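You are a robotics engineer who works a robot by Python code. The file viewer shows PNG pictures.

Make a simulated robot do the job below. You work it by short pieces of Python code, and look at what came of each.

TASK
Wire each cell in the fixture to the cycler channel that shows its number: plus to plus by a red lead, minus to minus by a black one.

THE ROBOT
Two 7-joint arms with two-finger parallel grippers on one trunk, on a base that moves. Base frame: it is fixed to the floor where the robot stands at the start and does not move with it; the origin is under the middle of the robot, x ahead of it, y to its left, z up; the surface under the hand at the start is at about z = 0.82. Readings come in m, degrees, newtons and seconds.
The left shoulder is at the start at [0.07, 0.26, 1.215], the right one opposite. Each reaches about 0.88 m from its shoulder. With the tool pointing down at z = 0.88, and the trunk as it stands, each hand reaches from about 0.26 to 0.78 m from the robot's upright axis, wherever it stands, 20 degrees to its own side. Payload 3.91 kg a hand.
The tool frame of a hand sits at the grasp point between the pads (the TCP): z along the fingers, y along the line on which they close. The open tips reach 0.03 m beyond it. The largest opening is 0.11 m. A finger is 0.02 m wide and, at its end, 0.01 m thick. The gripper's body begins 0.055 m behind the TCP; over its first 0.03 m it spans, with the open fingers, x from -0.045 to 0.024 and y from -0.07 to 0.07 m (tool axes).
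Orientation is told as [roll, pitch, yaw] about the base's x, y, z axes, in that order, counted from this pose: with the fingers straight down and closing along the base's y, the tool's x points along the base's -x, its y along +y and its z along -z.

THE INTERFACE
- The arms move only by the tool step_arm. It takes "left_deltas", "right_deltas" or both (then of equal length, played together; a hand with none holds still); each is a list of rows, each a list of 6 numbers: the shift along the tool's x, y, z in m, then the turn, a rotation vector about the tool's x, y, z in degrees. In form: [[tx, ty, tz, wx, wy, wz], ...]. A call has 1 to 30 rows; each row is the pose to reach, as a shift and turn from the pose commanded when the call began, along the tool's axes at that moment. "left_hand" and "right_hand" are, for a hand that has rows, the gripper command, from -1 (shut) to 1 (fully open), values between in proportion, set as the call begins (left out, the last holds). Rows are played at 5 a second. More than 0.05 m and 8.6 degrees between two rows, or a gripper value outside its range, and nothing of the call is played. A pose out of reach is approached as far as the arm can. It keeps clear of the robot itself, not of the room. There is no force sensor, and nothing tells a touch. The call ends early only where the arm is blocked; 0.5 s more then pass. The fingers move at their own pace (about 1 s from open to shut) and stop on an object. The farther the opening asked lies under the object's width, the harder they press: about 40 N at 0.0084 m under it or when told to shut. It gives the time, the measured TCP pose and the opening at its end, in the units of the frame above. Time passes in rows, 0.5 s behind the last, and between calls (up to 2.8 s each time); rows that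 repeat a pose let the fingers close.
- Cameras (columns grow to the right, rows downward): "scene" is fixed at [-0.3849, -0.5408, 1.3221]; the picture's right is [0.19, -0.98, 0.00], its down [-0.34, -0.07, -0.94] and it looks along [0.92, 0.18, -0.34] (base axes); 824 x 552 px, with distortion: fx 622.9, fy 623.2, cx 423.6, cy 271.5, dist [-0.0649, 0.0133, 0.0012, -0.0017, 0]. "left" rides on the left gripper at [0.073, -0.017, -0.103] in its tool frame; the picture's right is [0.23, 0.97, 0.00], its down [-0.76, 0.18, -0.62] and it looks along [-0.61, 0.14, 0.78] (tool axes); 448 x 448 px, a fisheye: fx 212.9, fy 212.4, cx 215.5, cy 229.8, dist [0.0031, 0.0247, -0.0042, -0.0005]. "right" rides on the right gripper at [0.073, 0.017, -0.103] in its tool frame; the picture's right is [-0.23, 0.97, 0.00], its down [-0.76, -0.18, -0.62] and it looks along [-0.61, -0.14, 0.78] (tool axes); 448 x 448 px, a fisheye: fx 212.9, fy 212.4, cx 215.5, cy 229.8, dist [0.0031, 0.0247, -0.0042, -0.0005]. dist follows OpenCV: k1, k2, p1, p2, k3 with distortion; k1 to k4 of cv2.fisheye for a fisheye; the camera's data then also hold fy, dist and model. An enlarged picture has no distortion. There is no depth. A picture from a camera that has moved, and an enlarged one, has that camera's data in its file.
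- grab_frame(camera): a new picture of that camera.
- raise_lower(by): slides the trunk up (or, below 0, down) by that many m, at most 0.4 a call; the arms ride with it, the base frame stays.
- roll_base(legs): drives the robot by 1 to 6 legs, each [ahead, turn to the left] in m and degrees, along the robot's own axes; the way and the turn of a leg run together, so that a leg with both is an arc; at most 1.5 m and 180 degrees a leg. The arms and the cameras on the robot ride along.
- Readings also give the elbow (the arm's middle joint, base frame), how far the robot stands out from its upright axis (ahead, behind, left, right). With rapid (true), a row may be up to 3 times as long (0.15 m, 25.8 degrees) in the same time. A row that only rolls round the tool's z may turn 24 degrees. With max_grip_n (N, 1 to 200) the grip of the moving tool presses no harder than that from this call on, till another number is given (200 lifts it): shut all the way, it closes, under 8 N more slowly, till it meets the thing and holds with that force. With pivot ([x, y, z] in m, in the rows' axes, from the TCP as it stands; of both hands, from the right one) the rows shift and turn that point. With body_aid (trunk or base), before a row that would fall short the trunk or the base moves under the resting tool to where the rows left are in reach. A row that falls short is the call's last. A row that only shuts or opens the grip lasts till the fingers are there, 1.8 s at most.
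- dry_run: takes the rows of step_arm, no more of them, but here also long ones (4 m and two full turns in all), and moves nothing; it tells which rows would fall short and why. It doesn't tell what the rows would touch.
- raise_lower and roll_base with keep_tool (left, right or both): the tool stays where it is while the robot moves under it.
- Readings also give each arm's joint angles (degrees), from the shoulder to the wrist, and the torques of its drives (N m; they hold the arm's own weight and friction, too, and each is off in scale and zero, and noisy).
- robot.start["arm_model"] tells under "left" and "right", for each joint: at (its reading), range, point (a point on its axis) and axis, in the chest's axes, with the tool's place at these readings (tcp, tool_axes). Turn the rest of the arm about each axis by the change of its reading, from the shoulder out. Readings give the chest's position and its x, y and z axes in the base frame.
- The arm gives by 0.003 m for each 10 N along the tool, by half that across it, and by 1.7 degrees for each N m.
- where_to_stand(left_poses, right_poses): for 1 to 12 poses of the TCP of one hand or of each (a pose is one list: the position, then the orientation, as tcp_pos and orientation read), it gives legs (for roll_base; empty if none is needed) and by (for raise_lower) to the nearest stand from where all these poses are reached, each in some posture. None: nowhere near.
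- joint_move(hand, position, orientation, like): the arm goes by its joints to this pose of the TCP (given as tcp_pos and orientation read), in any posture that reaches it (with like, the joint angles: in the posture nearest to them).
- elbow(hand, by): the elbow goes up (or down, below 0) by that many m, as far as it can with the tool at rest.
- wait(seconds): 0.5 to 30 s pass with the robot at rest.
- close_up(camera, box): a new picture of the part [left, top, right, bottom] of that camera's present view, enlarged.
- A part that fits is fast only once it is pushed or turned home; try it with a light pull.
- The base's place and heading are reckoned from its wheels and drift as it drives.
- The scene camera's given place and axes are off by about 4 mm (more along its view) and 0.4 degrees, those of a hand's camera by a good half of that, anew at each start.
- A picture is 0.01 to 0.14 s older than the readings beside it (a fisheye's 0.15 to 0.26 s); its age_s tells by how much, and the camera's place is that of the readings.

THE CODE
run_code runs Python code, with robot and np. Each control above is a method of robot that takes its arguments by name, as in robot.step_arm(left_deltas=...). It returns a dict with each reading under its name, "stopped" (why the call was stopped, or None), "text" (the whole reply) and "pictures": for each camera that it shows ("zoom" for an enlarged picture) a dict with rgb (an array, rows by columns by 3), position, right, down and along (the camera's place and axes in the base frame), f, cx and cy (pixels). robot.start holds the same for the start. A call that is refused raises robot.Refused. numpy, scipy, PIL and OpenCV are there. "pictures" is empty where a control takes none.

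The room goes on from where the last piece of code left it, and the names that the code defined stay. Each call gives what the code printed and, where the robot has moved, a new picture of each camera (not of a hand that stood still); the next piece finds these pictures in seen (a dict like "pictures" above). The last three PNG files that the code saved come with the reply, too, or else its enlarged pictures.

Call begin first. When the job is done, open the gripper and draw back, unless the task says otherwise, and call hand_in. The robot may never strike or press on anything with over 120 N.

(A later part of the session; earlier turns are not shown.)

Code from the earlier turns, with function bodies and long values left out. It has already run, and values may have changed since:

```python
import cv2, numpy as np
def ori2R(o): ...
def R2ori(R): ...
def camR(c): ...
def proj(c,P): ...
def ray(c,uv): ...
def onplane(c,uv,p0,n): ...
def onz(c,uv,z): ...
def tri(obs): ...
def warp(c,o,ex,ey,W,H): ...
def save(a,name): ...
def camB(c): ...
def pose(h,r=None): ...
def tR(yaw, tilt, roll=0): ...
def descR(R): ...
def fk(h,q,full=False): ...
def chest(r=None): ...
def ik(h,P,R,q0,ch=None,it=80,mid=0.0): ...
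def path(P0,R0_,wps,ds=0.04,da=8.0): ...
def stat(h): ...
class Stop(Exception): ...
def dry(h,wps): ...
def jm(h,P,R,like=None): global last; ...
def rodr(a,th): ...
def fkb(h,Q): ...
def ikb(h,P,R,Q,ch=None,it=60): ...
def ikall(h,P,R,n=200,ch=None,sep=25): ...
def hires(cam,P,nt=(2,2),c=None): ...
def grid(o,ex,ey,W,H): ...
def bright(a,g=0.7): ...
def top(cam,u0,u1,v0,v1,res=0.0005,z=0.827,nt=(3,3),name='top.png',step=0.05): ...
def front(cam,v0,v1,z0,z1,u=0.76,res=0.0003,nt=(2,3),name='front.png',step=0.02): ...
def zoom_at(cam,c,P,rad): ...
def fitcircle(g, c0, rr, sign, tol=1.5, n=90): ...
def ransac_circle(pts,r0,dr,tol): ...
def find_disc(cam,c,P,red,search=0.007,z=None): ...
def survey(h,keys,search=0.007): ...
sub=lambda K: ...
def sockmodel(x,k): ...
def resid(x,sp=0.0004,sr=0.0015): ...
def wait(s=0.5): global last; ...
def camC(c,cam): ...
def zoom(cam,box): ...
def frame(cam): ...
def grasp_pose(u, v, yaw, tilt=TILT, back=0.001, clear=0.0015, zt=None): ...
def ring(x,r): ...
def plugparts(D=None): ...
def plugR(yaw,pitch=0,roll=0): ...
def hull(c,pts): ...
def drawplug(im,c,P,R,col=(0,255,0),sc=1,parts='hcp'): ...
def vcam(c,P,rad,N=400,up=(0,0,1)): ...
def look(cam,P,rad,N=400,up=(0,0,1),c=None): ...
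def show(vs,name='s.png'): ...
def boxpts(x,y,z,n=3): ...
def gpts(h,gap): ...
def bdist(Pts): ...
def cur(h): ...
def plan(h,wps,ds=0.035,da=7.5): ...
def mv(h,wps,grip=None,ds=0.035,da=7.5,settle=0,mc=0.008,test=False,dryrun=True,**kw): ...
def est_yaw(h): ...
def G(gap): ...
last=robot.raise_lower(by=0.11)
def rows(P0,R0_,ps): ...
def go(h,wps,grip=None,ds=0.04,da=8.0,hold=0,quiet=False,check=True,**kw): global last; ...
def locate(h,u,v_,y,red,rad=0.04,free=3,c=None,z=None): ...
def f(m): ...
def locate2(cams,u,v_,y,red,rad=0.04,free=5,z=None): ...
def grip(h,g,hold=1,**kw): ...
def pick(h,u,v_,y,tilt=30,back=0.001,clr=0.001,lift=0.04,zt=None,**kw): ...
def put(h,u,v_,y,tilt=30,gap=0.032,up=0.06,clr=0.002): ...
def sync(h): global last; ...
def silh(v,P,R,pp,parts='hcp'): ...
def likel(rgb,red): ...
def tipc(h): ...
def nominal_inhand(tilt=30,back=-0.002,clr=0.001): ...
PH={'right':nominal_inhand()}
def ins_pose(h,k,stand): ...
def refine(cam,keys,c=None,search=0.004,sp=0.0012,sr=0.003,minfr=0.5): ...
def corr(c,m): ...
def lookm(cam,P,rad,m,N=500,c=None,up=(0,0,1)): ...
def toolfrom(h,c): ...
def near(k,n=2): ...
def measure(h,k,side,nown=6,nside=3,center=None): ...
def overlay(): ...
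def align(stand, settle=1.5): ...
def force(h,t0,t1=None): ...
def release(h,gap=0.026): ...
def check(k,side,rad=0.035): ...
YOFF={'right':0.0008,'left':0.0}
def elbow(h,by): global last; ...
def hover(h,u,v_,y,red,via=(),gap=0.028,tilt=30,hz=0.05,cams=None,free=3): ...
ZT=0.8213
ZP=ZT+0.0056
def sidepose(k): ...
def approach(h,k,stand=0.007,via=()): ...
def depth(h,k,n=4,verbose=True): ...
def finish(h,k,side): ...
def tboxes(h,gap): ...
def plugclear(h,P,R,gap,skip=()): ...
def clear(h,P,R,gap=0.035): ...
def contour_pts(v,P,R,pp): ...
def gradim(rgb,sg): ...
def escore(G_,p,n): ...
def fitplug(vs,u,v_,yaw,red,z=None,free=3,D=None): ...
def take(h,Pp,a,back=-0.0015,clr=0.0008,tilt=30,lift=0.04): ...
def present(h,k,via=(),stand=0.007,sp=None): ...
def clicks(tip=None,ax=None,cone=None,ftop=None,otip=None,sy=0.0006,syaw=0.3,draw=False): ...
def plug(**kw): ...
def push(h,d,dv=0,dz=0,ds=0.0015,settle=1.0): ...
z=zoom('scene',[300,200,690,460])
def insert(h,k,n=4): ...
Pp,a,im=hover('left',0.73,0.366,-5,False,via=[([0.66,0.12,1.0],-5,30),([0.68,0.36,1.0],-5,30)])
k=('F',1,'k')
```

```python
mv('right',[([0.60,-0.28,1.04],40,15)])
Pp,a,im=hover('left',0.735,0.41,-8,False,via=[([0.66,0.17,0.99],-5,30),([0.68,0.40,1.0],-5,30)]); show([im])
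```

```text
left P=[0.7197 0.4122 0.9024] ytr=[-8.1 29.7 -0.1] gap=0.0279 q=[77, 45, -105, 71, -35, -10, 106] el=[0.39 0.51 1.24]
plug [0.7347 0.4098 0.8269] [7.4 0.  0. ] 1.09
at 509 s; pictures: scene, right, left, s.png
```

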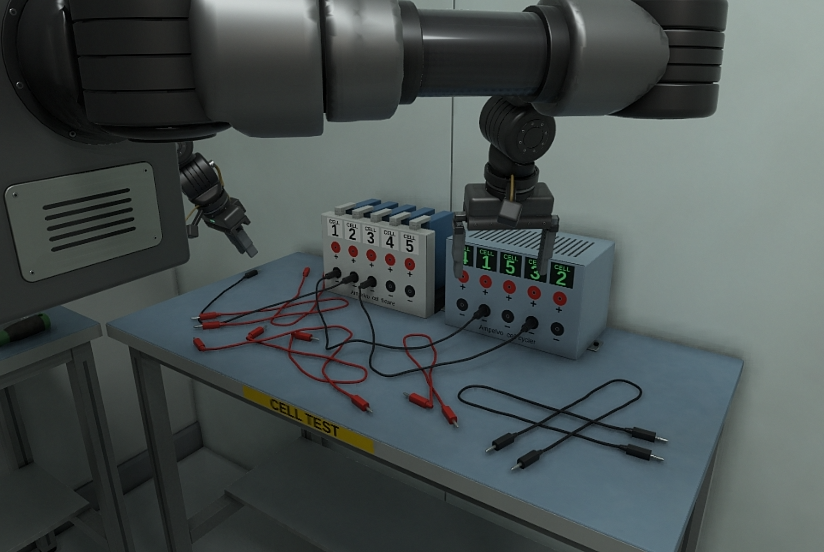

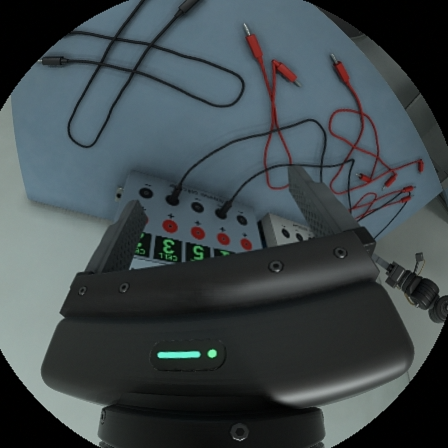

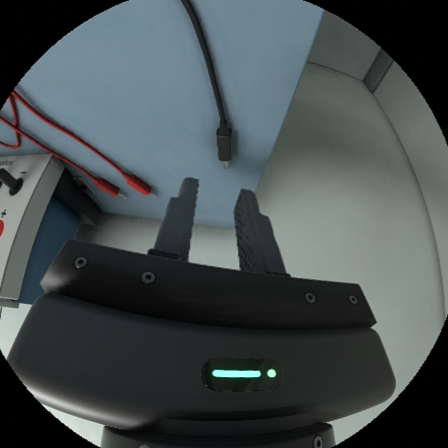

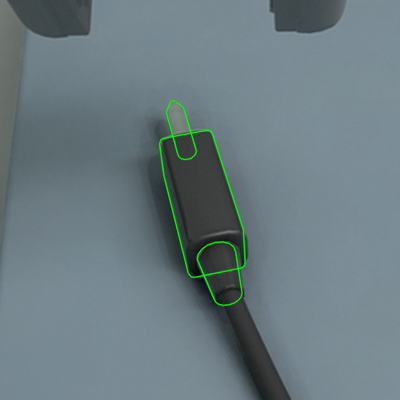

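```python
take('left',Pp,a,back=0.0)
mv('left',[([0.66,0.36,1.05],0,30),([0.60,0.25,1.18],-10,35),([0.56,0.08,1.19],-20,35),([0.58,-0.06,1.10],-25,30)],ds=0.022,settle=1.0); print(stat('left'))
z=zoom('scene',[190,160,560,420]); save(bright(z['rgb']),'s2.png')
```

```text
at [-0.0002 -0.0003  0.0017]
gap 0.011
left P=[0.7219 0.4073 0.892 ] ytr=[ 7.3 30.  -0.1] gap=0.011 q=[74, 42, -102, 71, -40, -20, 120] el=[0.4  0.49 1.23]
DRY 17 left hand would fall short: row 12, 13 (row 12: joint 5, 7 at its end (1 is at the shoulder); short by 0.022 m and 1.0 degrees; another posture of the arm reaches the last pose; with body_aid the robot looks for a place from which the rows are in reach)
Traceback (most recent call last):
  File "code88", line 3, in <module>
    mv('left',[([0.66,0.36,1.05],0,30),([0.60,0.25,1.18],-10,35),([0.56,0.08,1.19],-20,35),([0.58,-0.06,1.10],-25,30)],ds=0.022,settle=1.0); print(stat('left'))
    ~~^^^^^^^^^^^^^^^^^^^^^^^^^^^^^^^^^^^^^^^^^^^^^^^^^^^^^^^^^^^^^^^^^^^^^^^^^^^^^^^^^^^^^^^^^^^^^^^^^^^^^^^^^^^^^^^^^^^^^^^^^^^^^^^^^^^^^
  File "code24", line 39, in mv
    if not t.startswith('every'): print('DRY',len(sub_),t); raise Stop()
                                                            ^^^^^^^^^^^^
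Stop
at 516 s; pictures: scene, left
```

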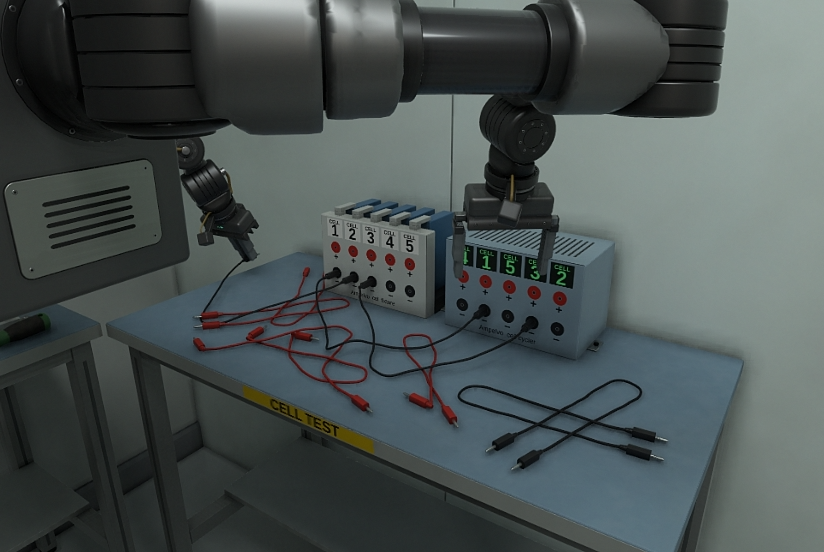

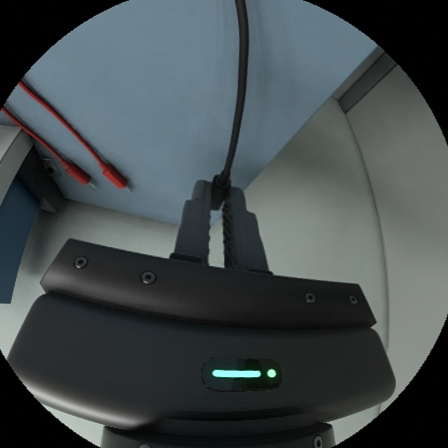

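```python
mv('left',[([0.66,0.36,1.05],-10,30),([0.60,0.25,1.18],-40,35),([0.56,0.08,1.19],-50,35),([0.58,-0.05,1.10],-45,30)],ds=0.022,settle=1.0); print(stat('left'))
z=zoom('scene',[190,160,560,420]); save(bright(z['rgb']),'s2.png')
```

```text
left P=[ 0.5809 -0.0498  1.0978] ytr=[-45.3  30.2   0.2] gap=0.0106 q=[98, 7, -96, 102, -64, -17, 138] el=[0.5  0.28 1.36]
at 525 s; pictures: scene, left, s2.png
```

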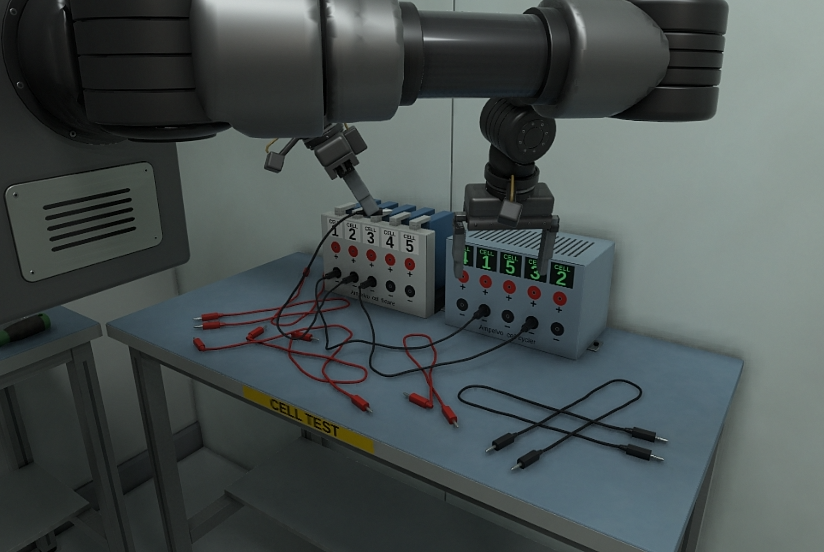

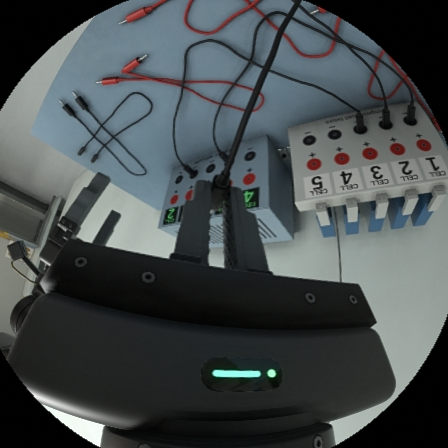

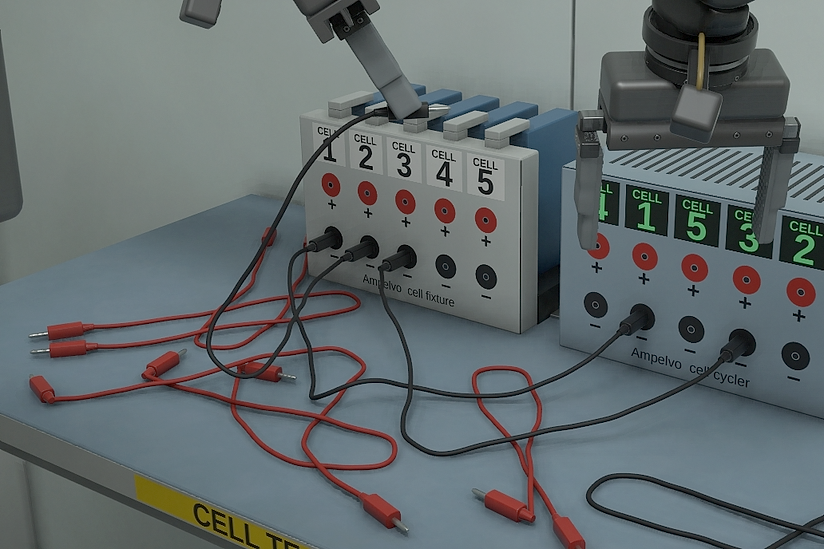

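```python
mv('left',[([0.64,-0.03,0.98],-15,30)],ds=0.02)
put('left',0.70,-0.018,-5,gap=0.026,clr=0.001)
mv('left',[([0.64,0.06,1.0],-20,25),([0.60,0.26,1.04],-60,20)],grip=1,settle=0.5)
a=top('scene',0.60,0.77,-0.1,0.1,res=0.0005,name='top.png',nt=(1,1),z=ZP)
```

```text
left P=[ 0.6831 -0.0158  0.9138] ytr=[-5.  30.1  0.3] gap=0.0257 q=[80, -4, -106, 66, -58, -30, 151] el=[0.49 0.21 1.23]
at 535 s; pictures: scene, left, top.png
```

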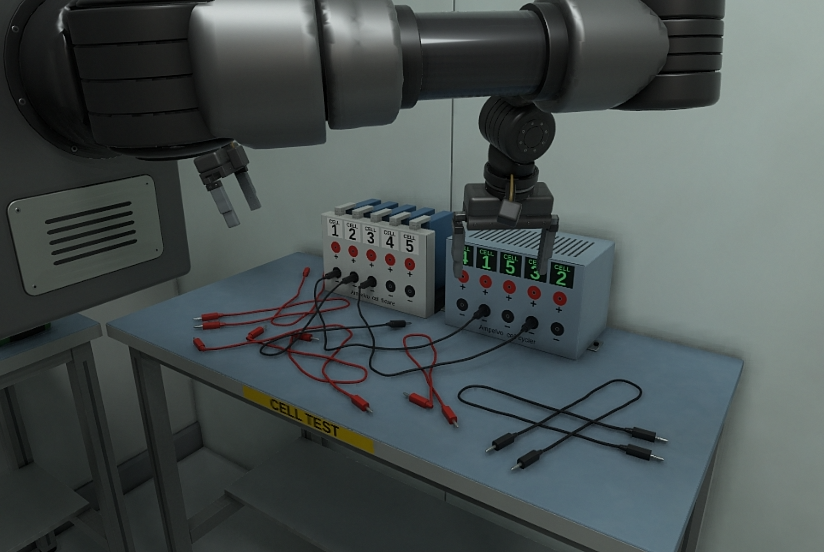

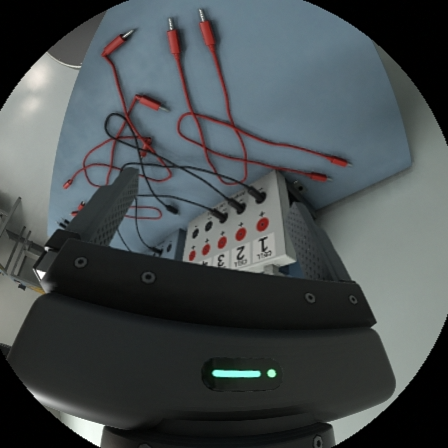

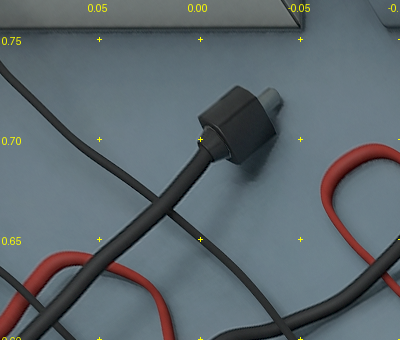

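```python
sync('right'); mv('right',[([0.66,-0.10,0.99],10,20)],grip=1,settle=1.2)
Pp,a,im=locate2(['right','left','scene'],0.70,-0.022,-40,False,free=5,z=ZP+0.003); show([im])
print([ (o[0].round().astype(int).tolist(),round(o[2])) for o in ikall('right',*grasp_pose(Pp[0],Pp[1],a[0],30+a[1]),n=150)][:4])
```

```text
plug [ 0.7018 -0.0226  0.8299] [-20.5 -13.    0. ] 1.13
[([56, -7, -47, 40, -58, -68, 117], 16), ([43, -9, -33, 53, -24, -84, 77], 14), ([67, -9, -77, 33, -66, -40, 141], 14), ([40, -11, -34, 56, 2, -85, 53], 12)]
at 540 s; pictures: scene, right, s.png
```

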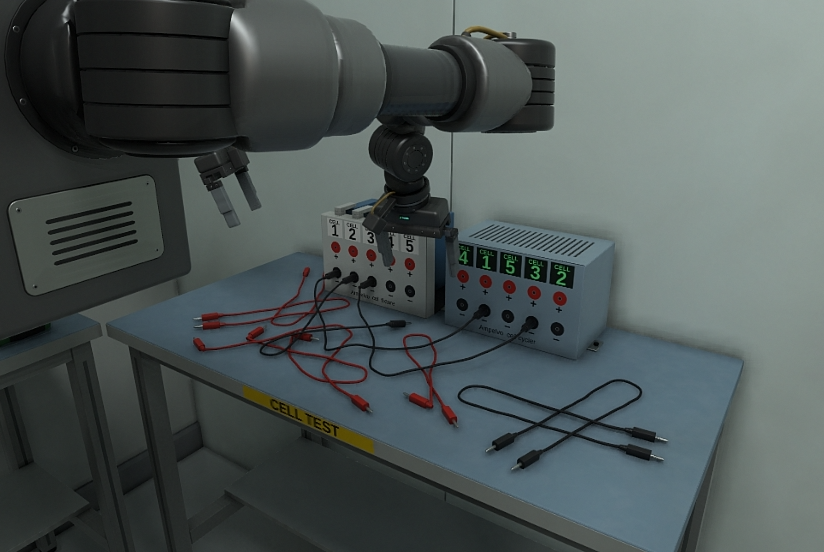

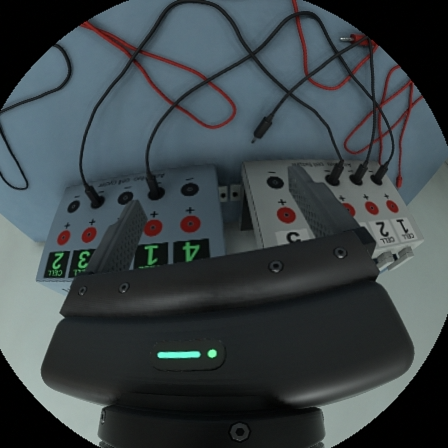

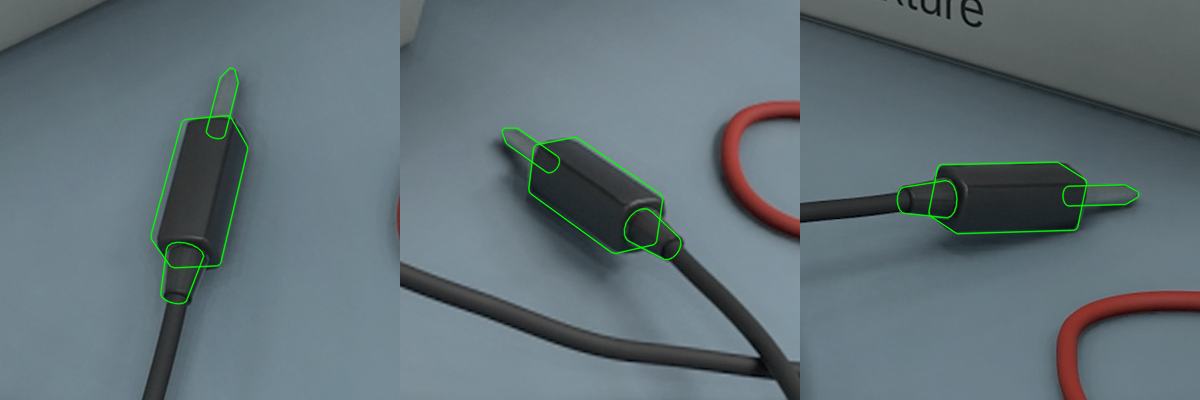

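```python
def grasp5(Pp,a,rel=30,back=-0.001,deep=0.0,clr=0.0008):
    p,Rp=nominal_inhand(rel,back,0.0008-deep); Rw=plugR(a[0],a[1]); R=Rw@Rp.T; P=np.asarray(Pp)-R@p
    y,t,r=descR(R); low=(P+0.03*R[:,2])[2]-0.01*abs(np.sin(np.radians(t)))-ZT
    if low<clr: P=P+[0,0,clr-low]
    return P,a[0],t,(R.T@(Pp-P),R.T@Rw)
def take5(h,Pp,a,via=(),gap=0.026,lift=0.04,**kw):
    P,y,t,ph=grasp5(Pp,a,**kw); print('grasp',P,y,t)
    mv(h,list(via)+[(P+[0,0,0.025],y,t)],grip=G(gap),settle=0.5); mv(h,[(P,y,t)],ds=0.007,dryrun=False,settle=0.5)
    print('at',pose(h)[0]-P); grip(h,-1,hold=2); print('gap',last[h+'_finger_gap'])
    mv(h,[(P+[0,0,lift],y,t)],ds=0.01,dryrun=False,settle=1.0); print(stat(h))
    assert 0.0095<last[h+'_finger_gap']<0.013, 'odd gap'
    PH[h]=(ph[0]+[0,YOFF[h],0],ph[1])
mv('right',[([0.68,-0.08,0.94],5,35)],grip=G(0.026)); elbow('right',-0.12)
take5('right',Pp,a,deep=0.001)
show([bright(look('right',tipc('right'),0.025)['rgb'],0.6),bright(look('left',tipc('right'),0.04)['rgb'],0.6)])
```

```text
right P=[ 0.6813 -0.0791  0.9402] ytr=[ 5. 35.  0.] gap=0.0264 q=[58, 14, -62, 84, -72, -60, 127] el=[ 0.45 -0.32  1.12] None
grasp [ 0.6944 -0.0198  0.8576] -20.529414335382384 17.0174468245321
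at [-0.0001  0.0014  0.0007]
gap 0.0107
right P=[ 0.6927 -0.0202  0.8974] ytr=[-20.7  17.2   0. ] gap=0.0107 q=[63, -8, -54, 40, -74, -61, 135] el=[ 0.46 -0.18  1.15]
at 550 s; pictures: scene, right, s.png
```

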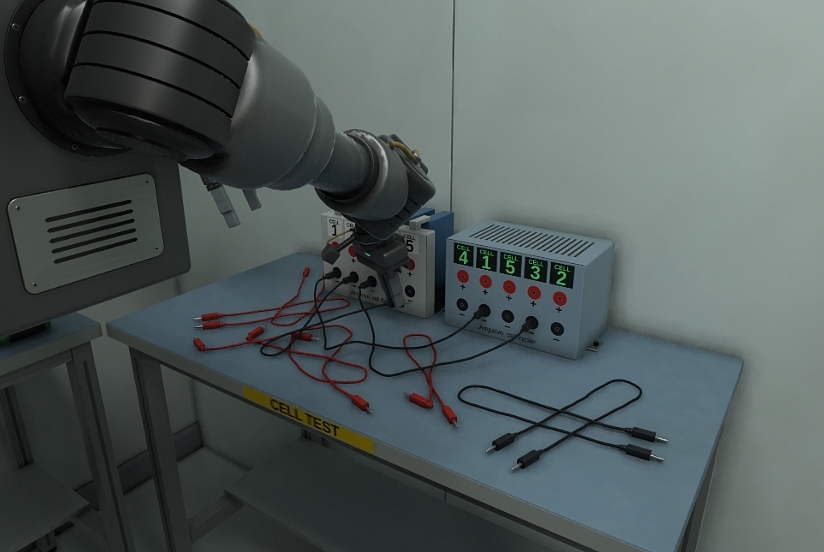

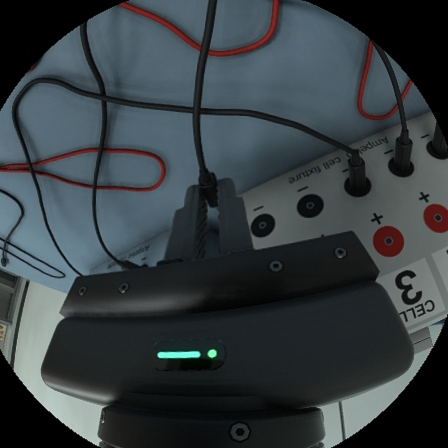

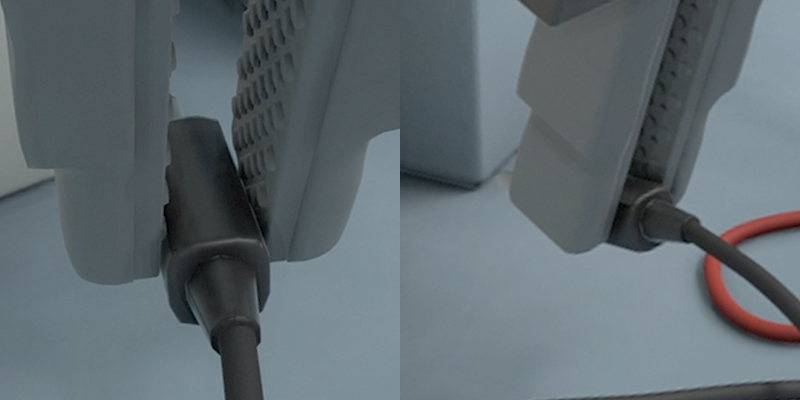

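```python
k=('C',4,'k'); present('right',k,via=[([0.67,-0.08,0.97],-5,32),([0.67,-0.22,0.96],-5,32)],sp=([0.62,-0.04,1.0],-70,25))
```

```text
right P=[ 0.7104 -0.3106  0.8959] ytr=[ 0.2 30.1 -0.1] gap=0.0107 q=[70, 40, -90, 81, -48, -30, 120] el=[ 0.41 -0.47  1.2 ]
right discs ['C3k', 'C2k'] corr [-1.4 -0.7 -0.5  1.1 -1.2  0.5] res 0.2
left discs ['C3k', 'C4r', 'C4k'] corr [-0.4 -0.4  0.4 -0.9  0.1 -0.5] res 0.5
tool-cmd [-0.1 -1.2 -0.7] [ 0.05 30.12 -0.16] tip-sock [-7.1 -1.4 -0.6]
at 561 s; pictures: scene, right, left, s.png
```

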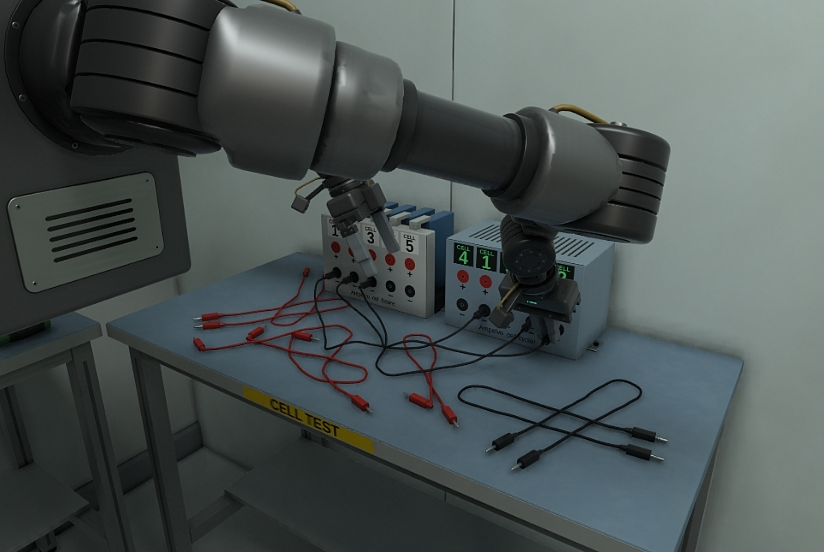

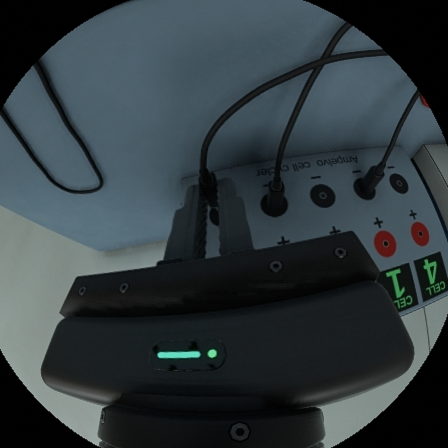

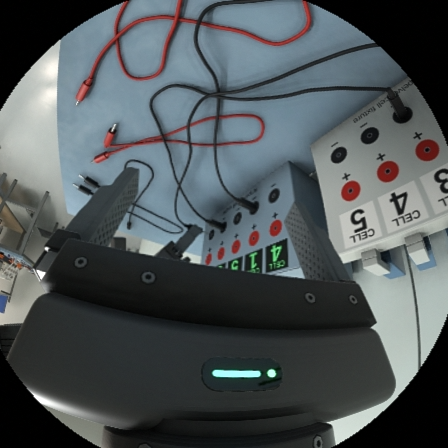

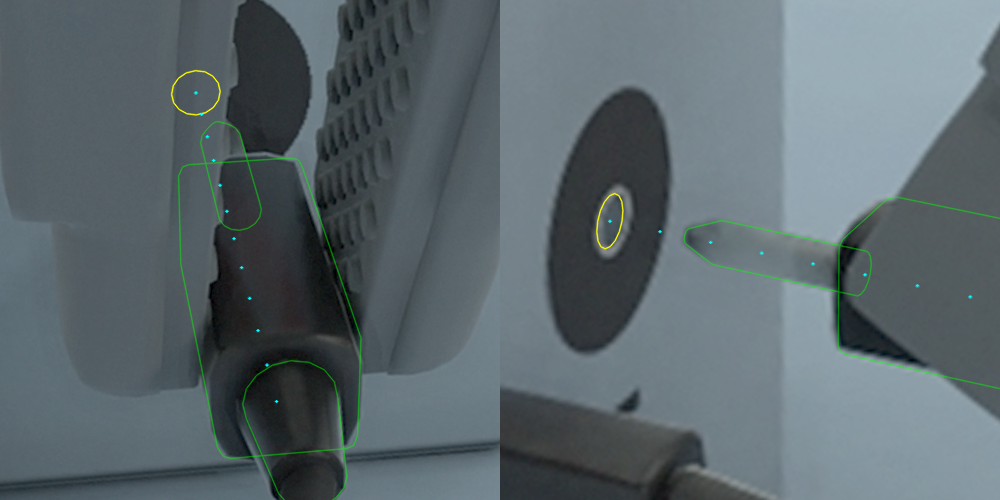

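```python
plug(tip=(683,235),ax=(830,267),cone=(309,478),ftop=154)
```

```text
dx [-0.28  0.04  0.31  0.19 -0.02] res [ 0.   0.1  0.1  0.1  0.1 -0.5  0.1 -0.1  0.1  0.  -0.1] p [ 0.2  0.8 29.1]
tip-sock [-6.67 -1.32 -0.6 ] yaw,pitch [0.  0.3]
tip mm [[-1.8, -0.3, 0.3], [5.2, 0.2, -0.2], [10.6, 0.1, -0.1], [17.0, 0.0, -0.1]] lag [3.6]
seated 17.0, after light pull 17.0 (pull 1.4 mm)
left discs ['C3k', 'C4r', 'C2k'] corr [-0.5 -0.2  0.3 -0.4  0.2 -1.2] res 0.4
scene discs [] corr [0. 0. 0. 0. 0. 0.] res None
at 578 s; pictures: scene, right, s.png
```

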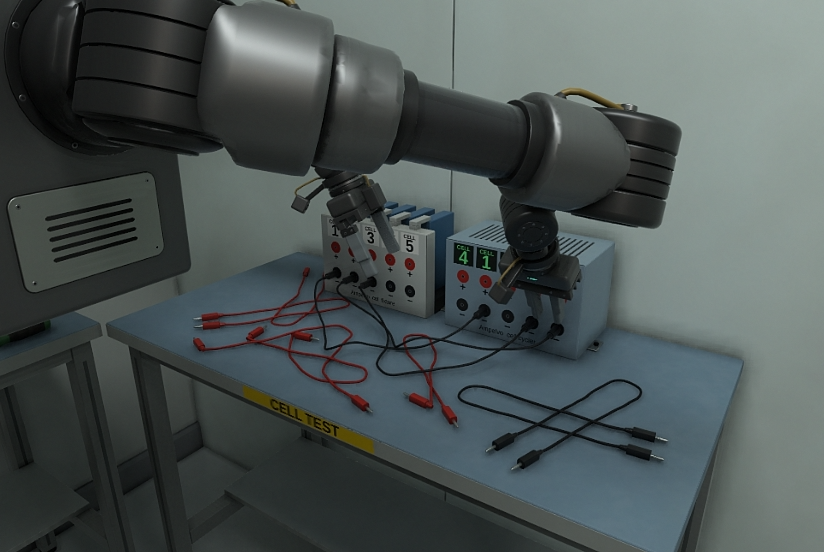

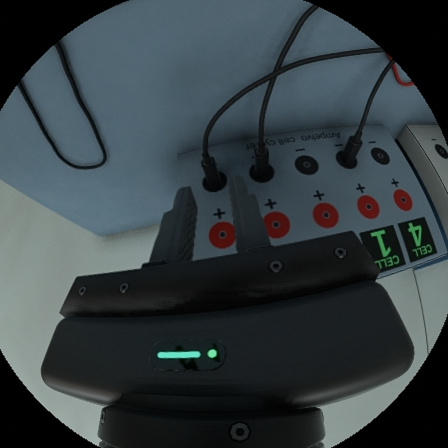

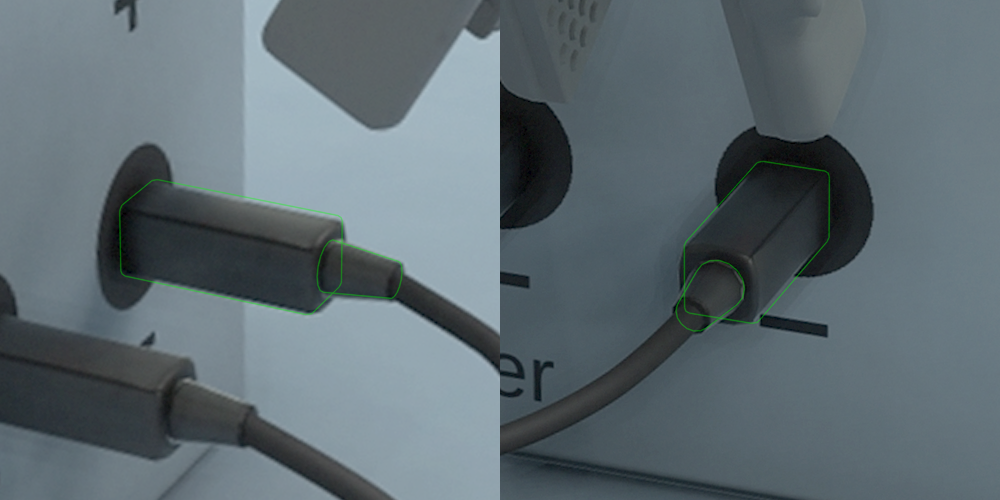

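```python
mv('right',[([0.68,-0.33,0.95],0,40)]); elbow('right',-0.25)
print([ (o[0].round().astype(int).tolist(),round(o[2])) for o in ikall('right',*grasp_pose(0.608,-0.51,-84),n=150)][:5])
P,R=grasp_pose(0.608,-0.51,-84)
try: mv('right',[([0.66,-0.47,0.95],-30,35),(P+[0,0,0.05],-84,30),(P,-84,30)],test=True)
except Stop: pass
```

```text
right P=[ 0.6796 -0.3294  0.9518] ytr=[ 0.  40.   0.2] gap=0.0259 q=[25, 8, 17, 96, -64, -77, 49] el=[ 0.31 -0.32  0.98] None
[([24, 27, -14, 79, 0, -97, 87], 18), ([25, 26, -6, 78, -27, -98, 107], 17), ([25, 28, -22, 78, 27, -98, 67], 17), ([30, 26, -32, 70, 64, -98, 37], 17), ([29, 25, -1, 71, -61, -98, 134], 17)]
ok [0.0603 0.0581 0.0015]
at 582 s; pictures: scene, right
```

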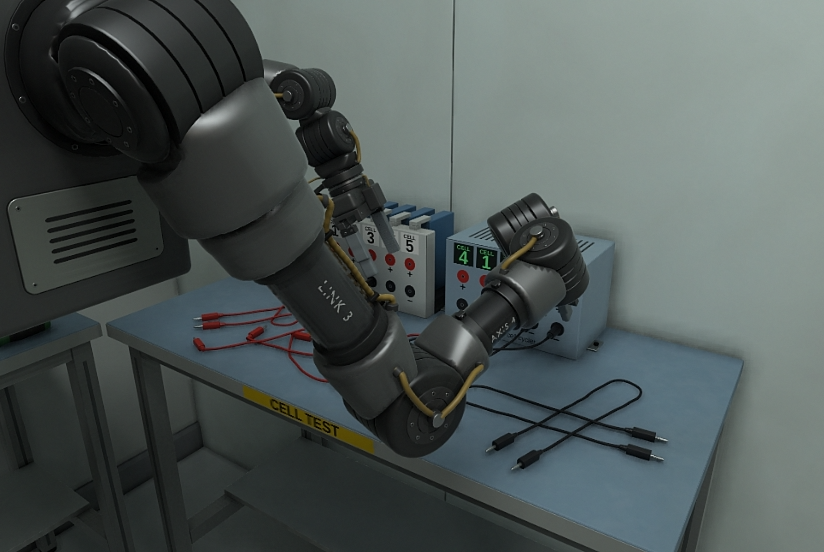

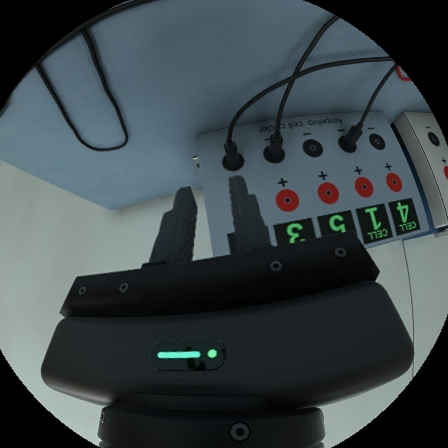

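```python
Pp,a,im=hover('right',0.608,-0.51,-84,False,via=[([0.66,-0.47,0.95],-30,35)],cams=['right','scene'],free=3); show([im])
```

```text
right P=[ 0.6069 -0.4942  0.9032] ytr=[-84.2  29.9   0.1] gap=0.028 q=[25, 25, -4, 85, -17, -105, 95] el=[ 0.3  -0.42  1.01]
plug [ 0.6073 -0.5018  0.8269] [-81.4   0.    0. ] 1.27
at 586 s; pictures: scene, right, s.png
```

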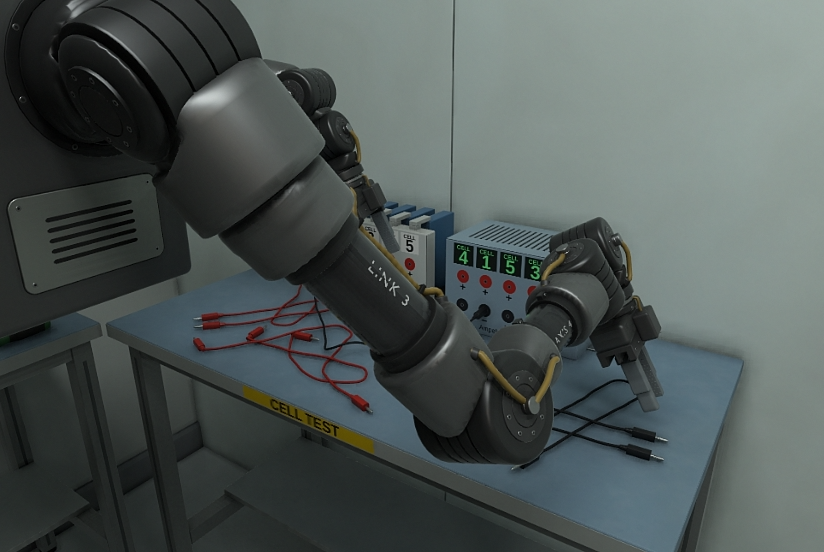

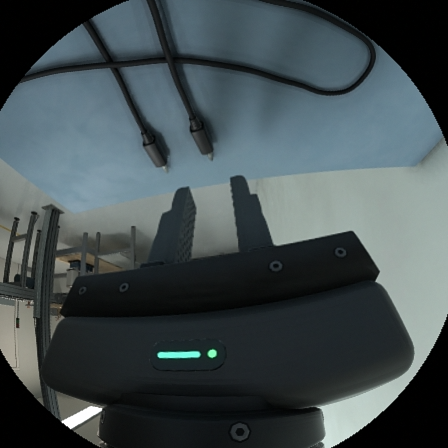

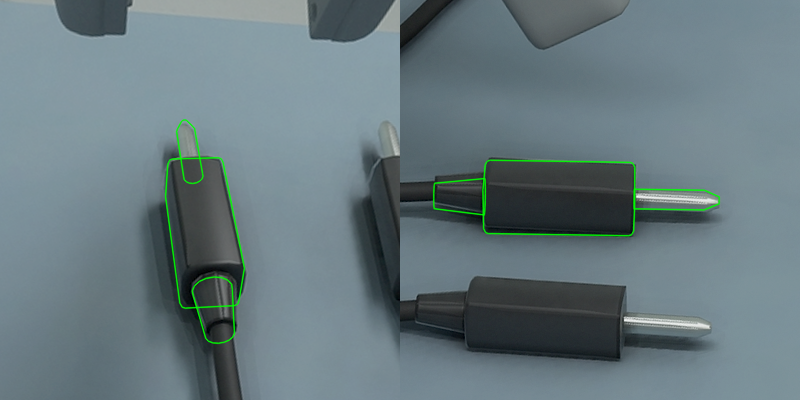

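```python
take('right',Pp,a,back=-0.001)
k=('C',2,'k'); present('right',k,via=[([0.64,-0.44,0.99],-55,40),([0.67,-0.28,1.0],-15,40)],sp=([0.62,0.0,1.0],-70,25))
```

```text
at [-0.0005 -0.0005  0.0003]
gap 0.0107
right P=[ 0.6046 -0.4883  0.8939] ytr=[-81.5  29.9   0.1] gap=0.0107 q=[24, 26, -5, 86, -16, -103, 94] el=[ 0.29 -0.42  1.  ]
right P=[ 0.7123 -0.2167  0.8973] ytr=[ 0.  30.   0.2] gap=0.0107 q=[30, 7, -8, 82, -40, -79, 48] el=[ 0.34 -0.3   0.99]
right discs ['C1k', 'C0k'] corr [-1.4  0.  -0.6  0.3 -1.1  1.1] res 0.3
left discs ['C1k', 'C2r', 'C2k'] corr [-0.3  0.6 -0.2 -1.4  0.6  0.3] res 0.3
tool-cmd [ 0.7 -0.2  0.2] [-0.14 30.18  0.18] tip-sock [-6.2 -0.5  0.4]
at 601 s; pictures: scene, right, left, s.png
```

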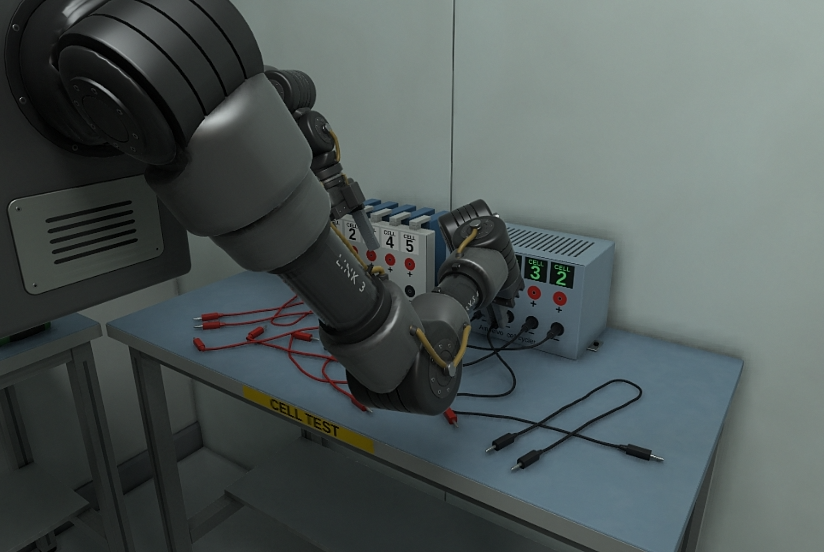

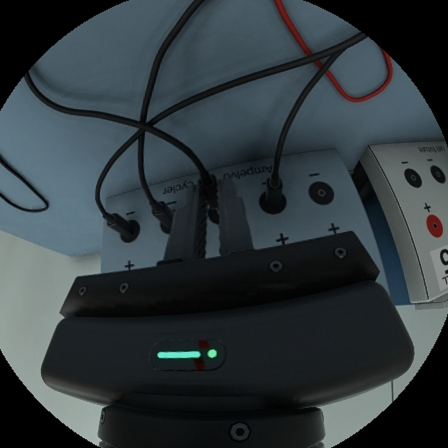

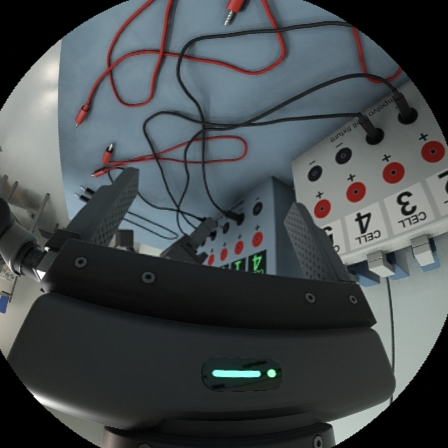

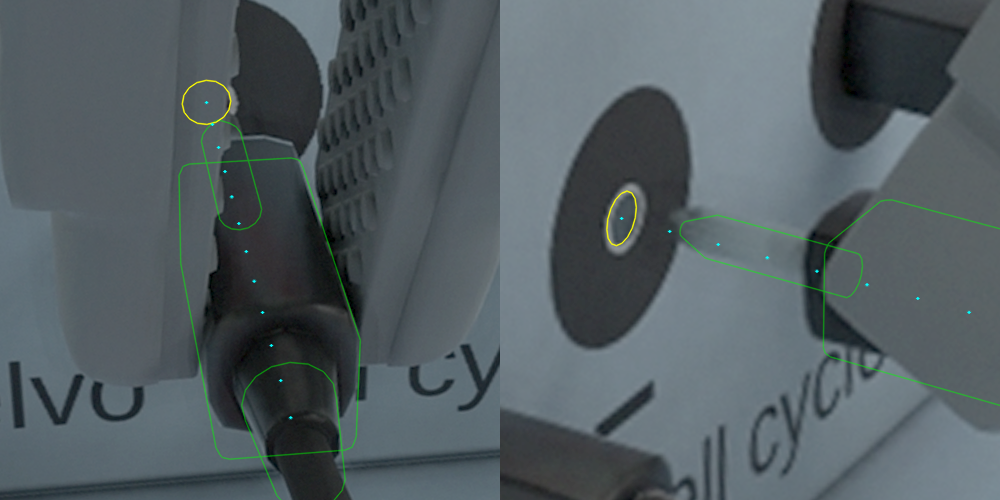

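```python
plug(tip=(670,217),ax=(800,254),cone=(303,440),ftop=136)
```

```text
dx [-2.08  0.17 -0.71 -1.92 -0.09] res [-0.4  1.  -1.1  0.2  0.5 -0.7  0.3 -0.4 -0.1 -0.2 -0.3] p [-1.1  1.  29. ]
tip-sock [-4.8  -0.33  0.94] yaw,pitch [-0.2 -1.7]
tip mm [[-2.2, -0.1, 0.1], [4.9, 0.1, 0.4], [10.7, 0.1, 0.4], [17.0, 0.2, 0.3]] lag [3.8]
seated 17.0, after light pull 17.0 (pull 1.2 mm)
left discs ['C1k', 'C2r', 'C0k'] corr [-0.3  0.5 -0.2 -1.7  0.2 -0.4] res 0.3
scene discs ['C3k', 'C4k'] corr [ 0.   0.  -0.2  0.1 -0.   0.3] res 0.2
at 620 s; pictures: scene, right, s.png
```

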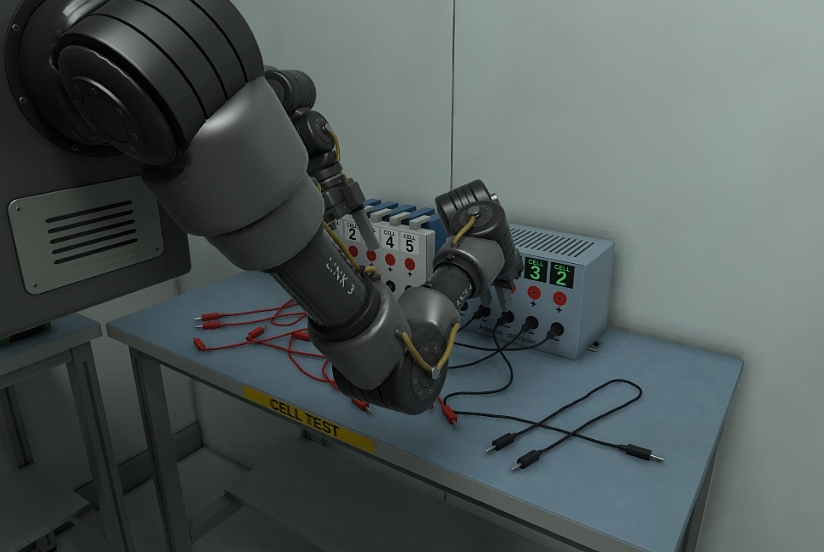

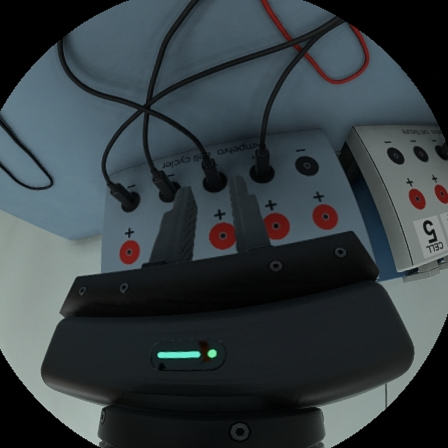

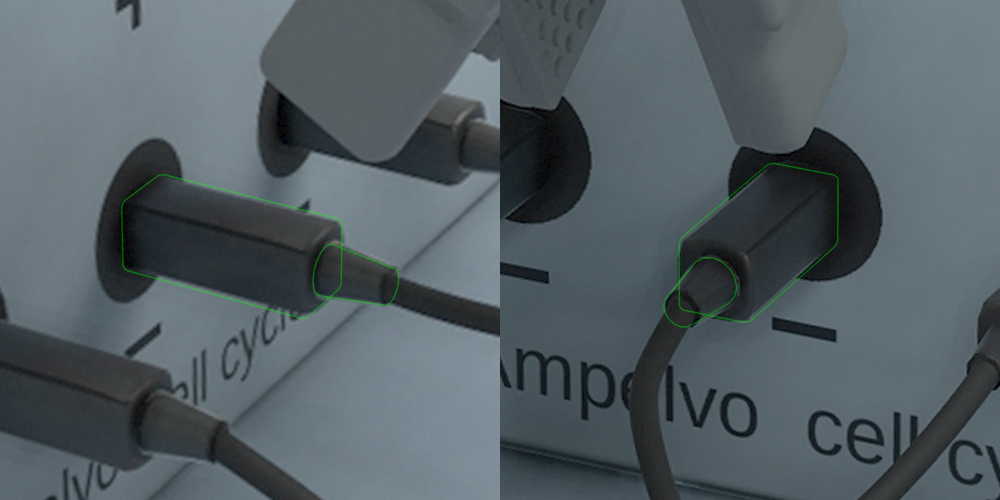

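```python
mv('right',[([0.68,-0.25,0.96],5,40)]); elbow('right',0.3)
mv('left',[([0.60,0.25,1.06],-55,15)])
mv('right',[([0.63,-0.24,1.06],5,0)],grip=1,settle=1.2)
a=top('right',0.40,0.78,-0.56,0.12,res=0.0006,name='top.png',nt=(2,4),z=ZP)
```

```text
right P=[ 0.6818 -0.2485  0.9591] ytr=[ 4.7 40.  -0.2] gap=0.0259 q=[74, 42, -92, 100, -48, -44, 127] el=[ 0.42 -0.48  1.22] None
at 630 s; pictures: scene, right, left, top.png
```

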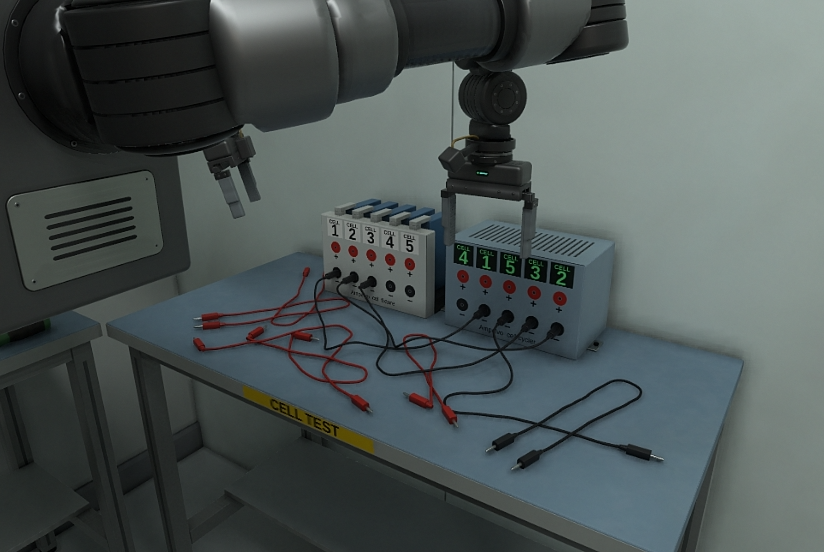

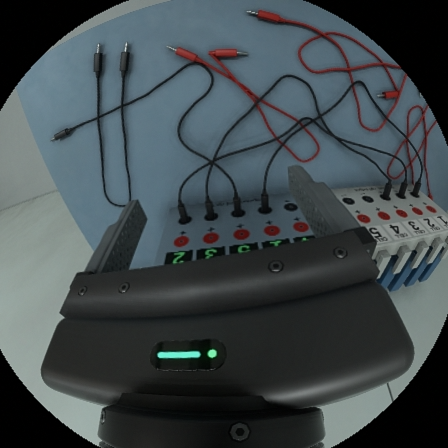

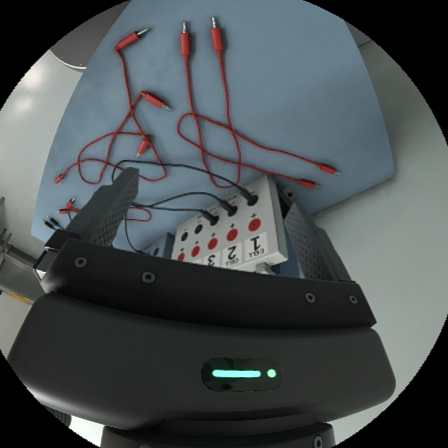

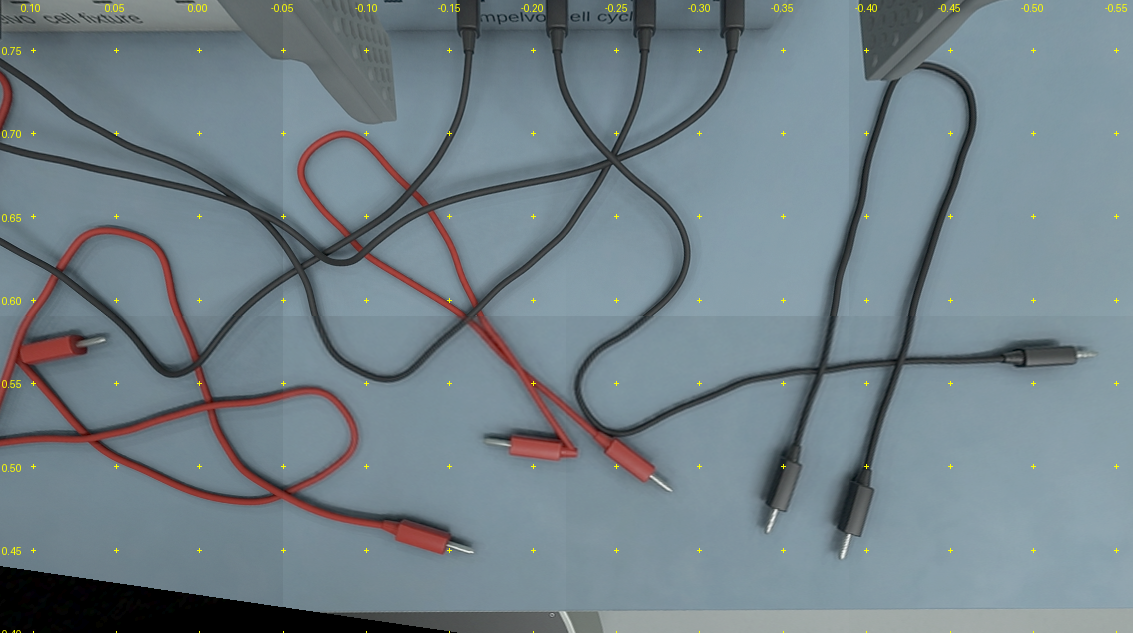

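```python
Pp,a,im=hover('right',0.488,-0.35,165,False,via=[([0.56,-0.33,1.02],90,5),([0.52,-0.35,0.98],150,15)],cams=['right','scene'],free=3); show([im])
```

```text
right P=[ 0.5045 -0.3554  0.9019] ytr=[164.7  29.9  -0.3] gap=0.028 q=[90, 35, -129, 79, -67, 32, -34] el=[ 0.44 -0.46  1.28]
plug [ 0.4895 -0.3502  0.8269] [163.1   0.    0. ] 0.91
at 637 s; pictures: scene, right, s.png
```

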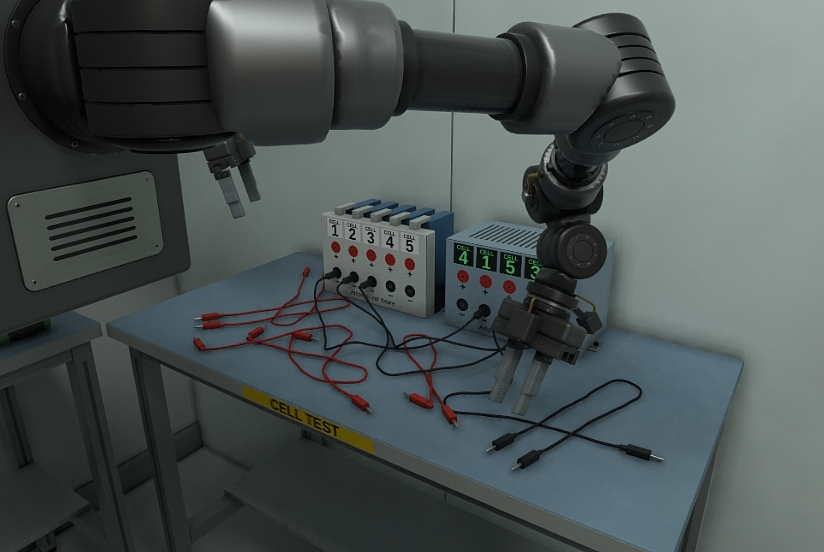

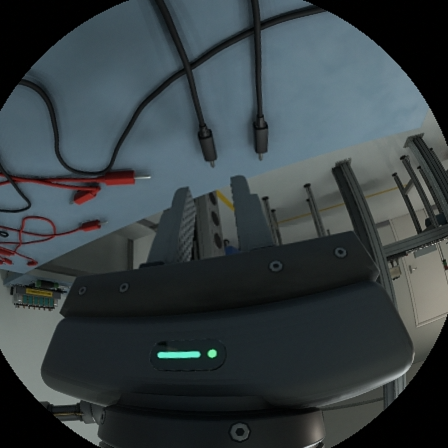

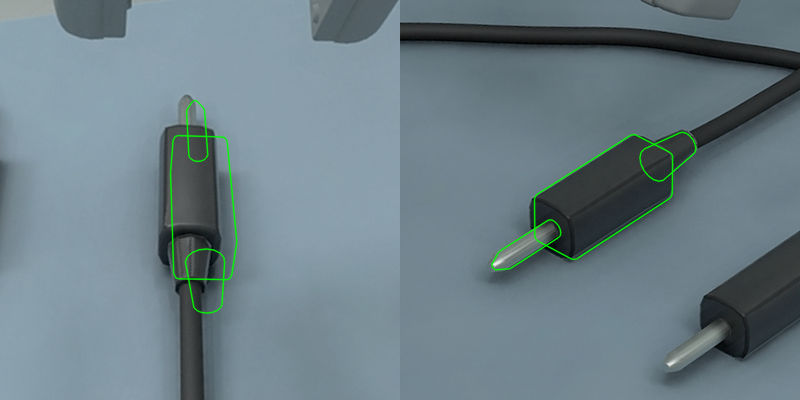

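```python
Pp,a,im=locate2(['right'],0.488,-0.352,164,False,free=3)
take('right',Pp,a,back=-0.001,clr=0.001)
show([im,bright(look('right',tipc('right'),0.025)['rgb'],0.6)],'s0.png')
k=('C',0,'k'); present('right',k,via=[([0.51,-0.33,1.0],150,20),([0.56,-0.24,1.08],90,20),([0.64,-0.14,1.02],15,30)],sp=([0.62,0.09,1.0],-70,25))
```

```text
plug [ 0.4858 -0.3518  0.8269] [161.9   0.    0. ] 1.03
at [ 0.0017  0.0008 -0.0007]
gap 0.0106
right P=[ 0.4996 -0.355   0.8927] ytr=[161.9  29.9  -0.1] gap=0.0106 q=[86, 37, -124, 78, -69, 30, -33] el=[ 0.44 -0.47  1.27]
right P=[ 0.7093 -0.1258  0.8963] ytr=[ 0.3 30.1  0.1] gap=0.0106 q=[77, 16, -103, 75, -53, -33, 143] el=[ 0.49 -0.33  1.22]
right discs ['C2k'] corr [-0.6  0.2 -0.3 -0.2 -0.9 -0.1] res 0.0
left discs ['C0r', 'C0k'] corr [-0.4  0.2 -0.  -0.5 -0.9  0.3] res 0.0
tool-cmd [-0.1 -0.2 -1.3] [ 0.06 30.06  0.1 ] tip-sock [-7.  -0.3 -1.3]
at 656 s; pictures: scene, right, left, s0.png, s.png
```

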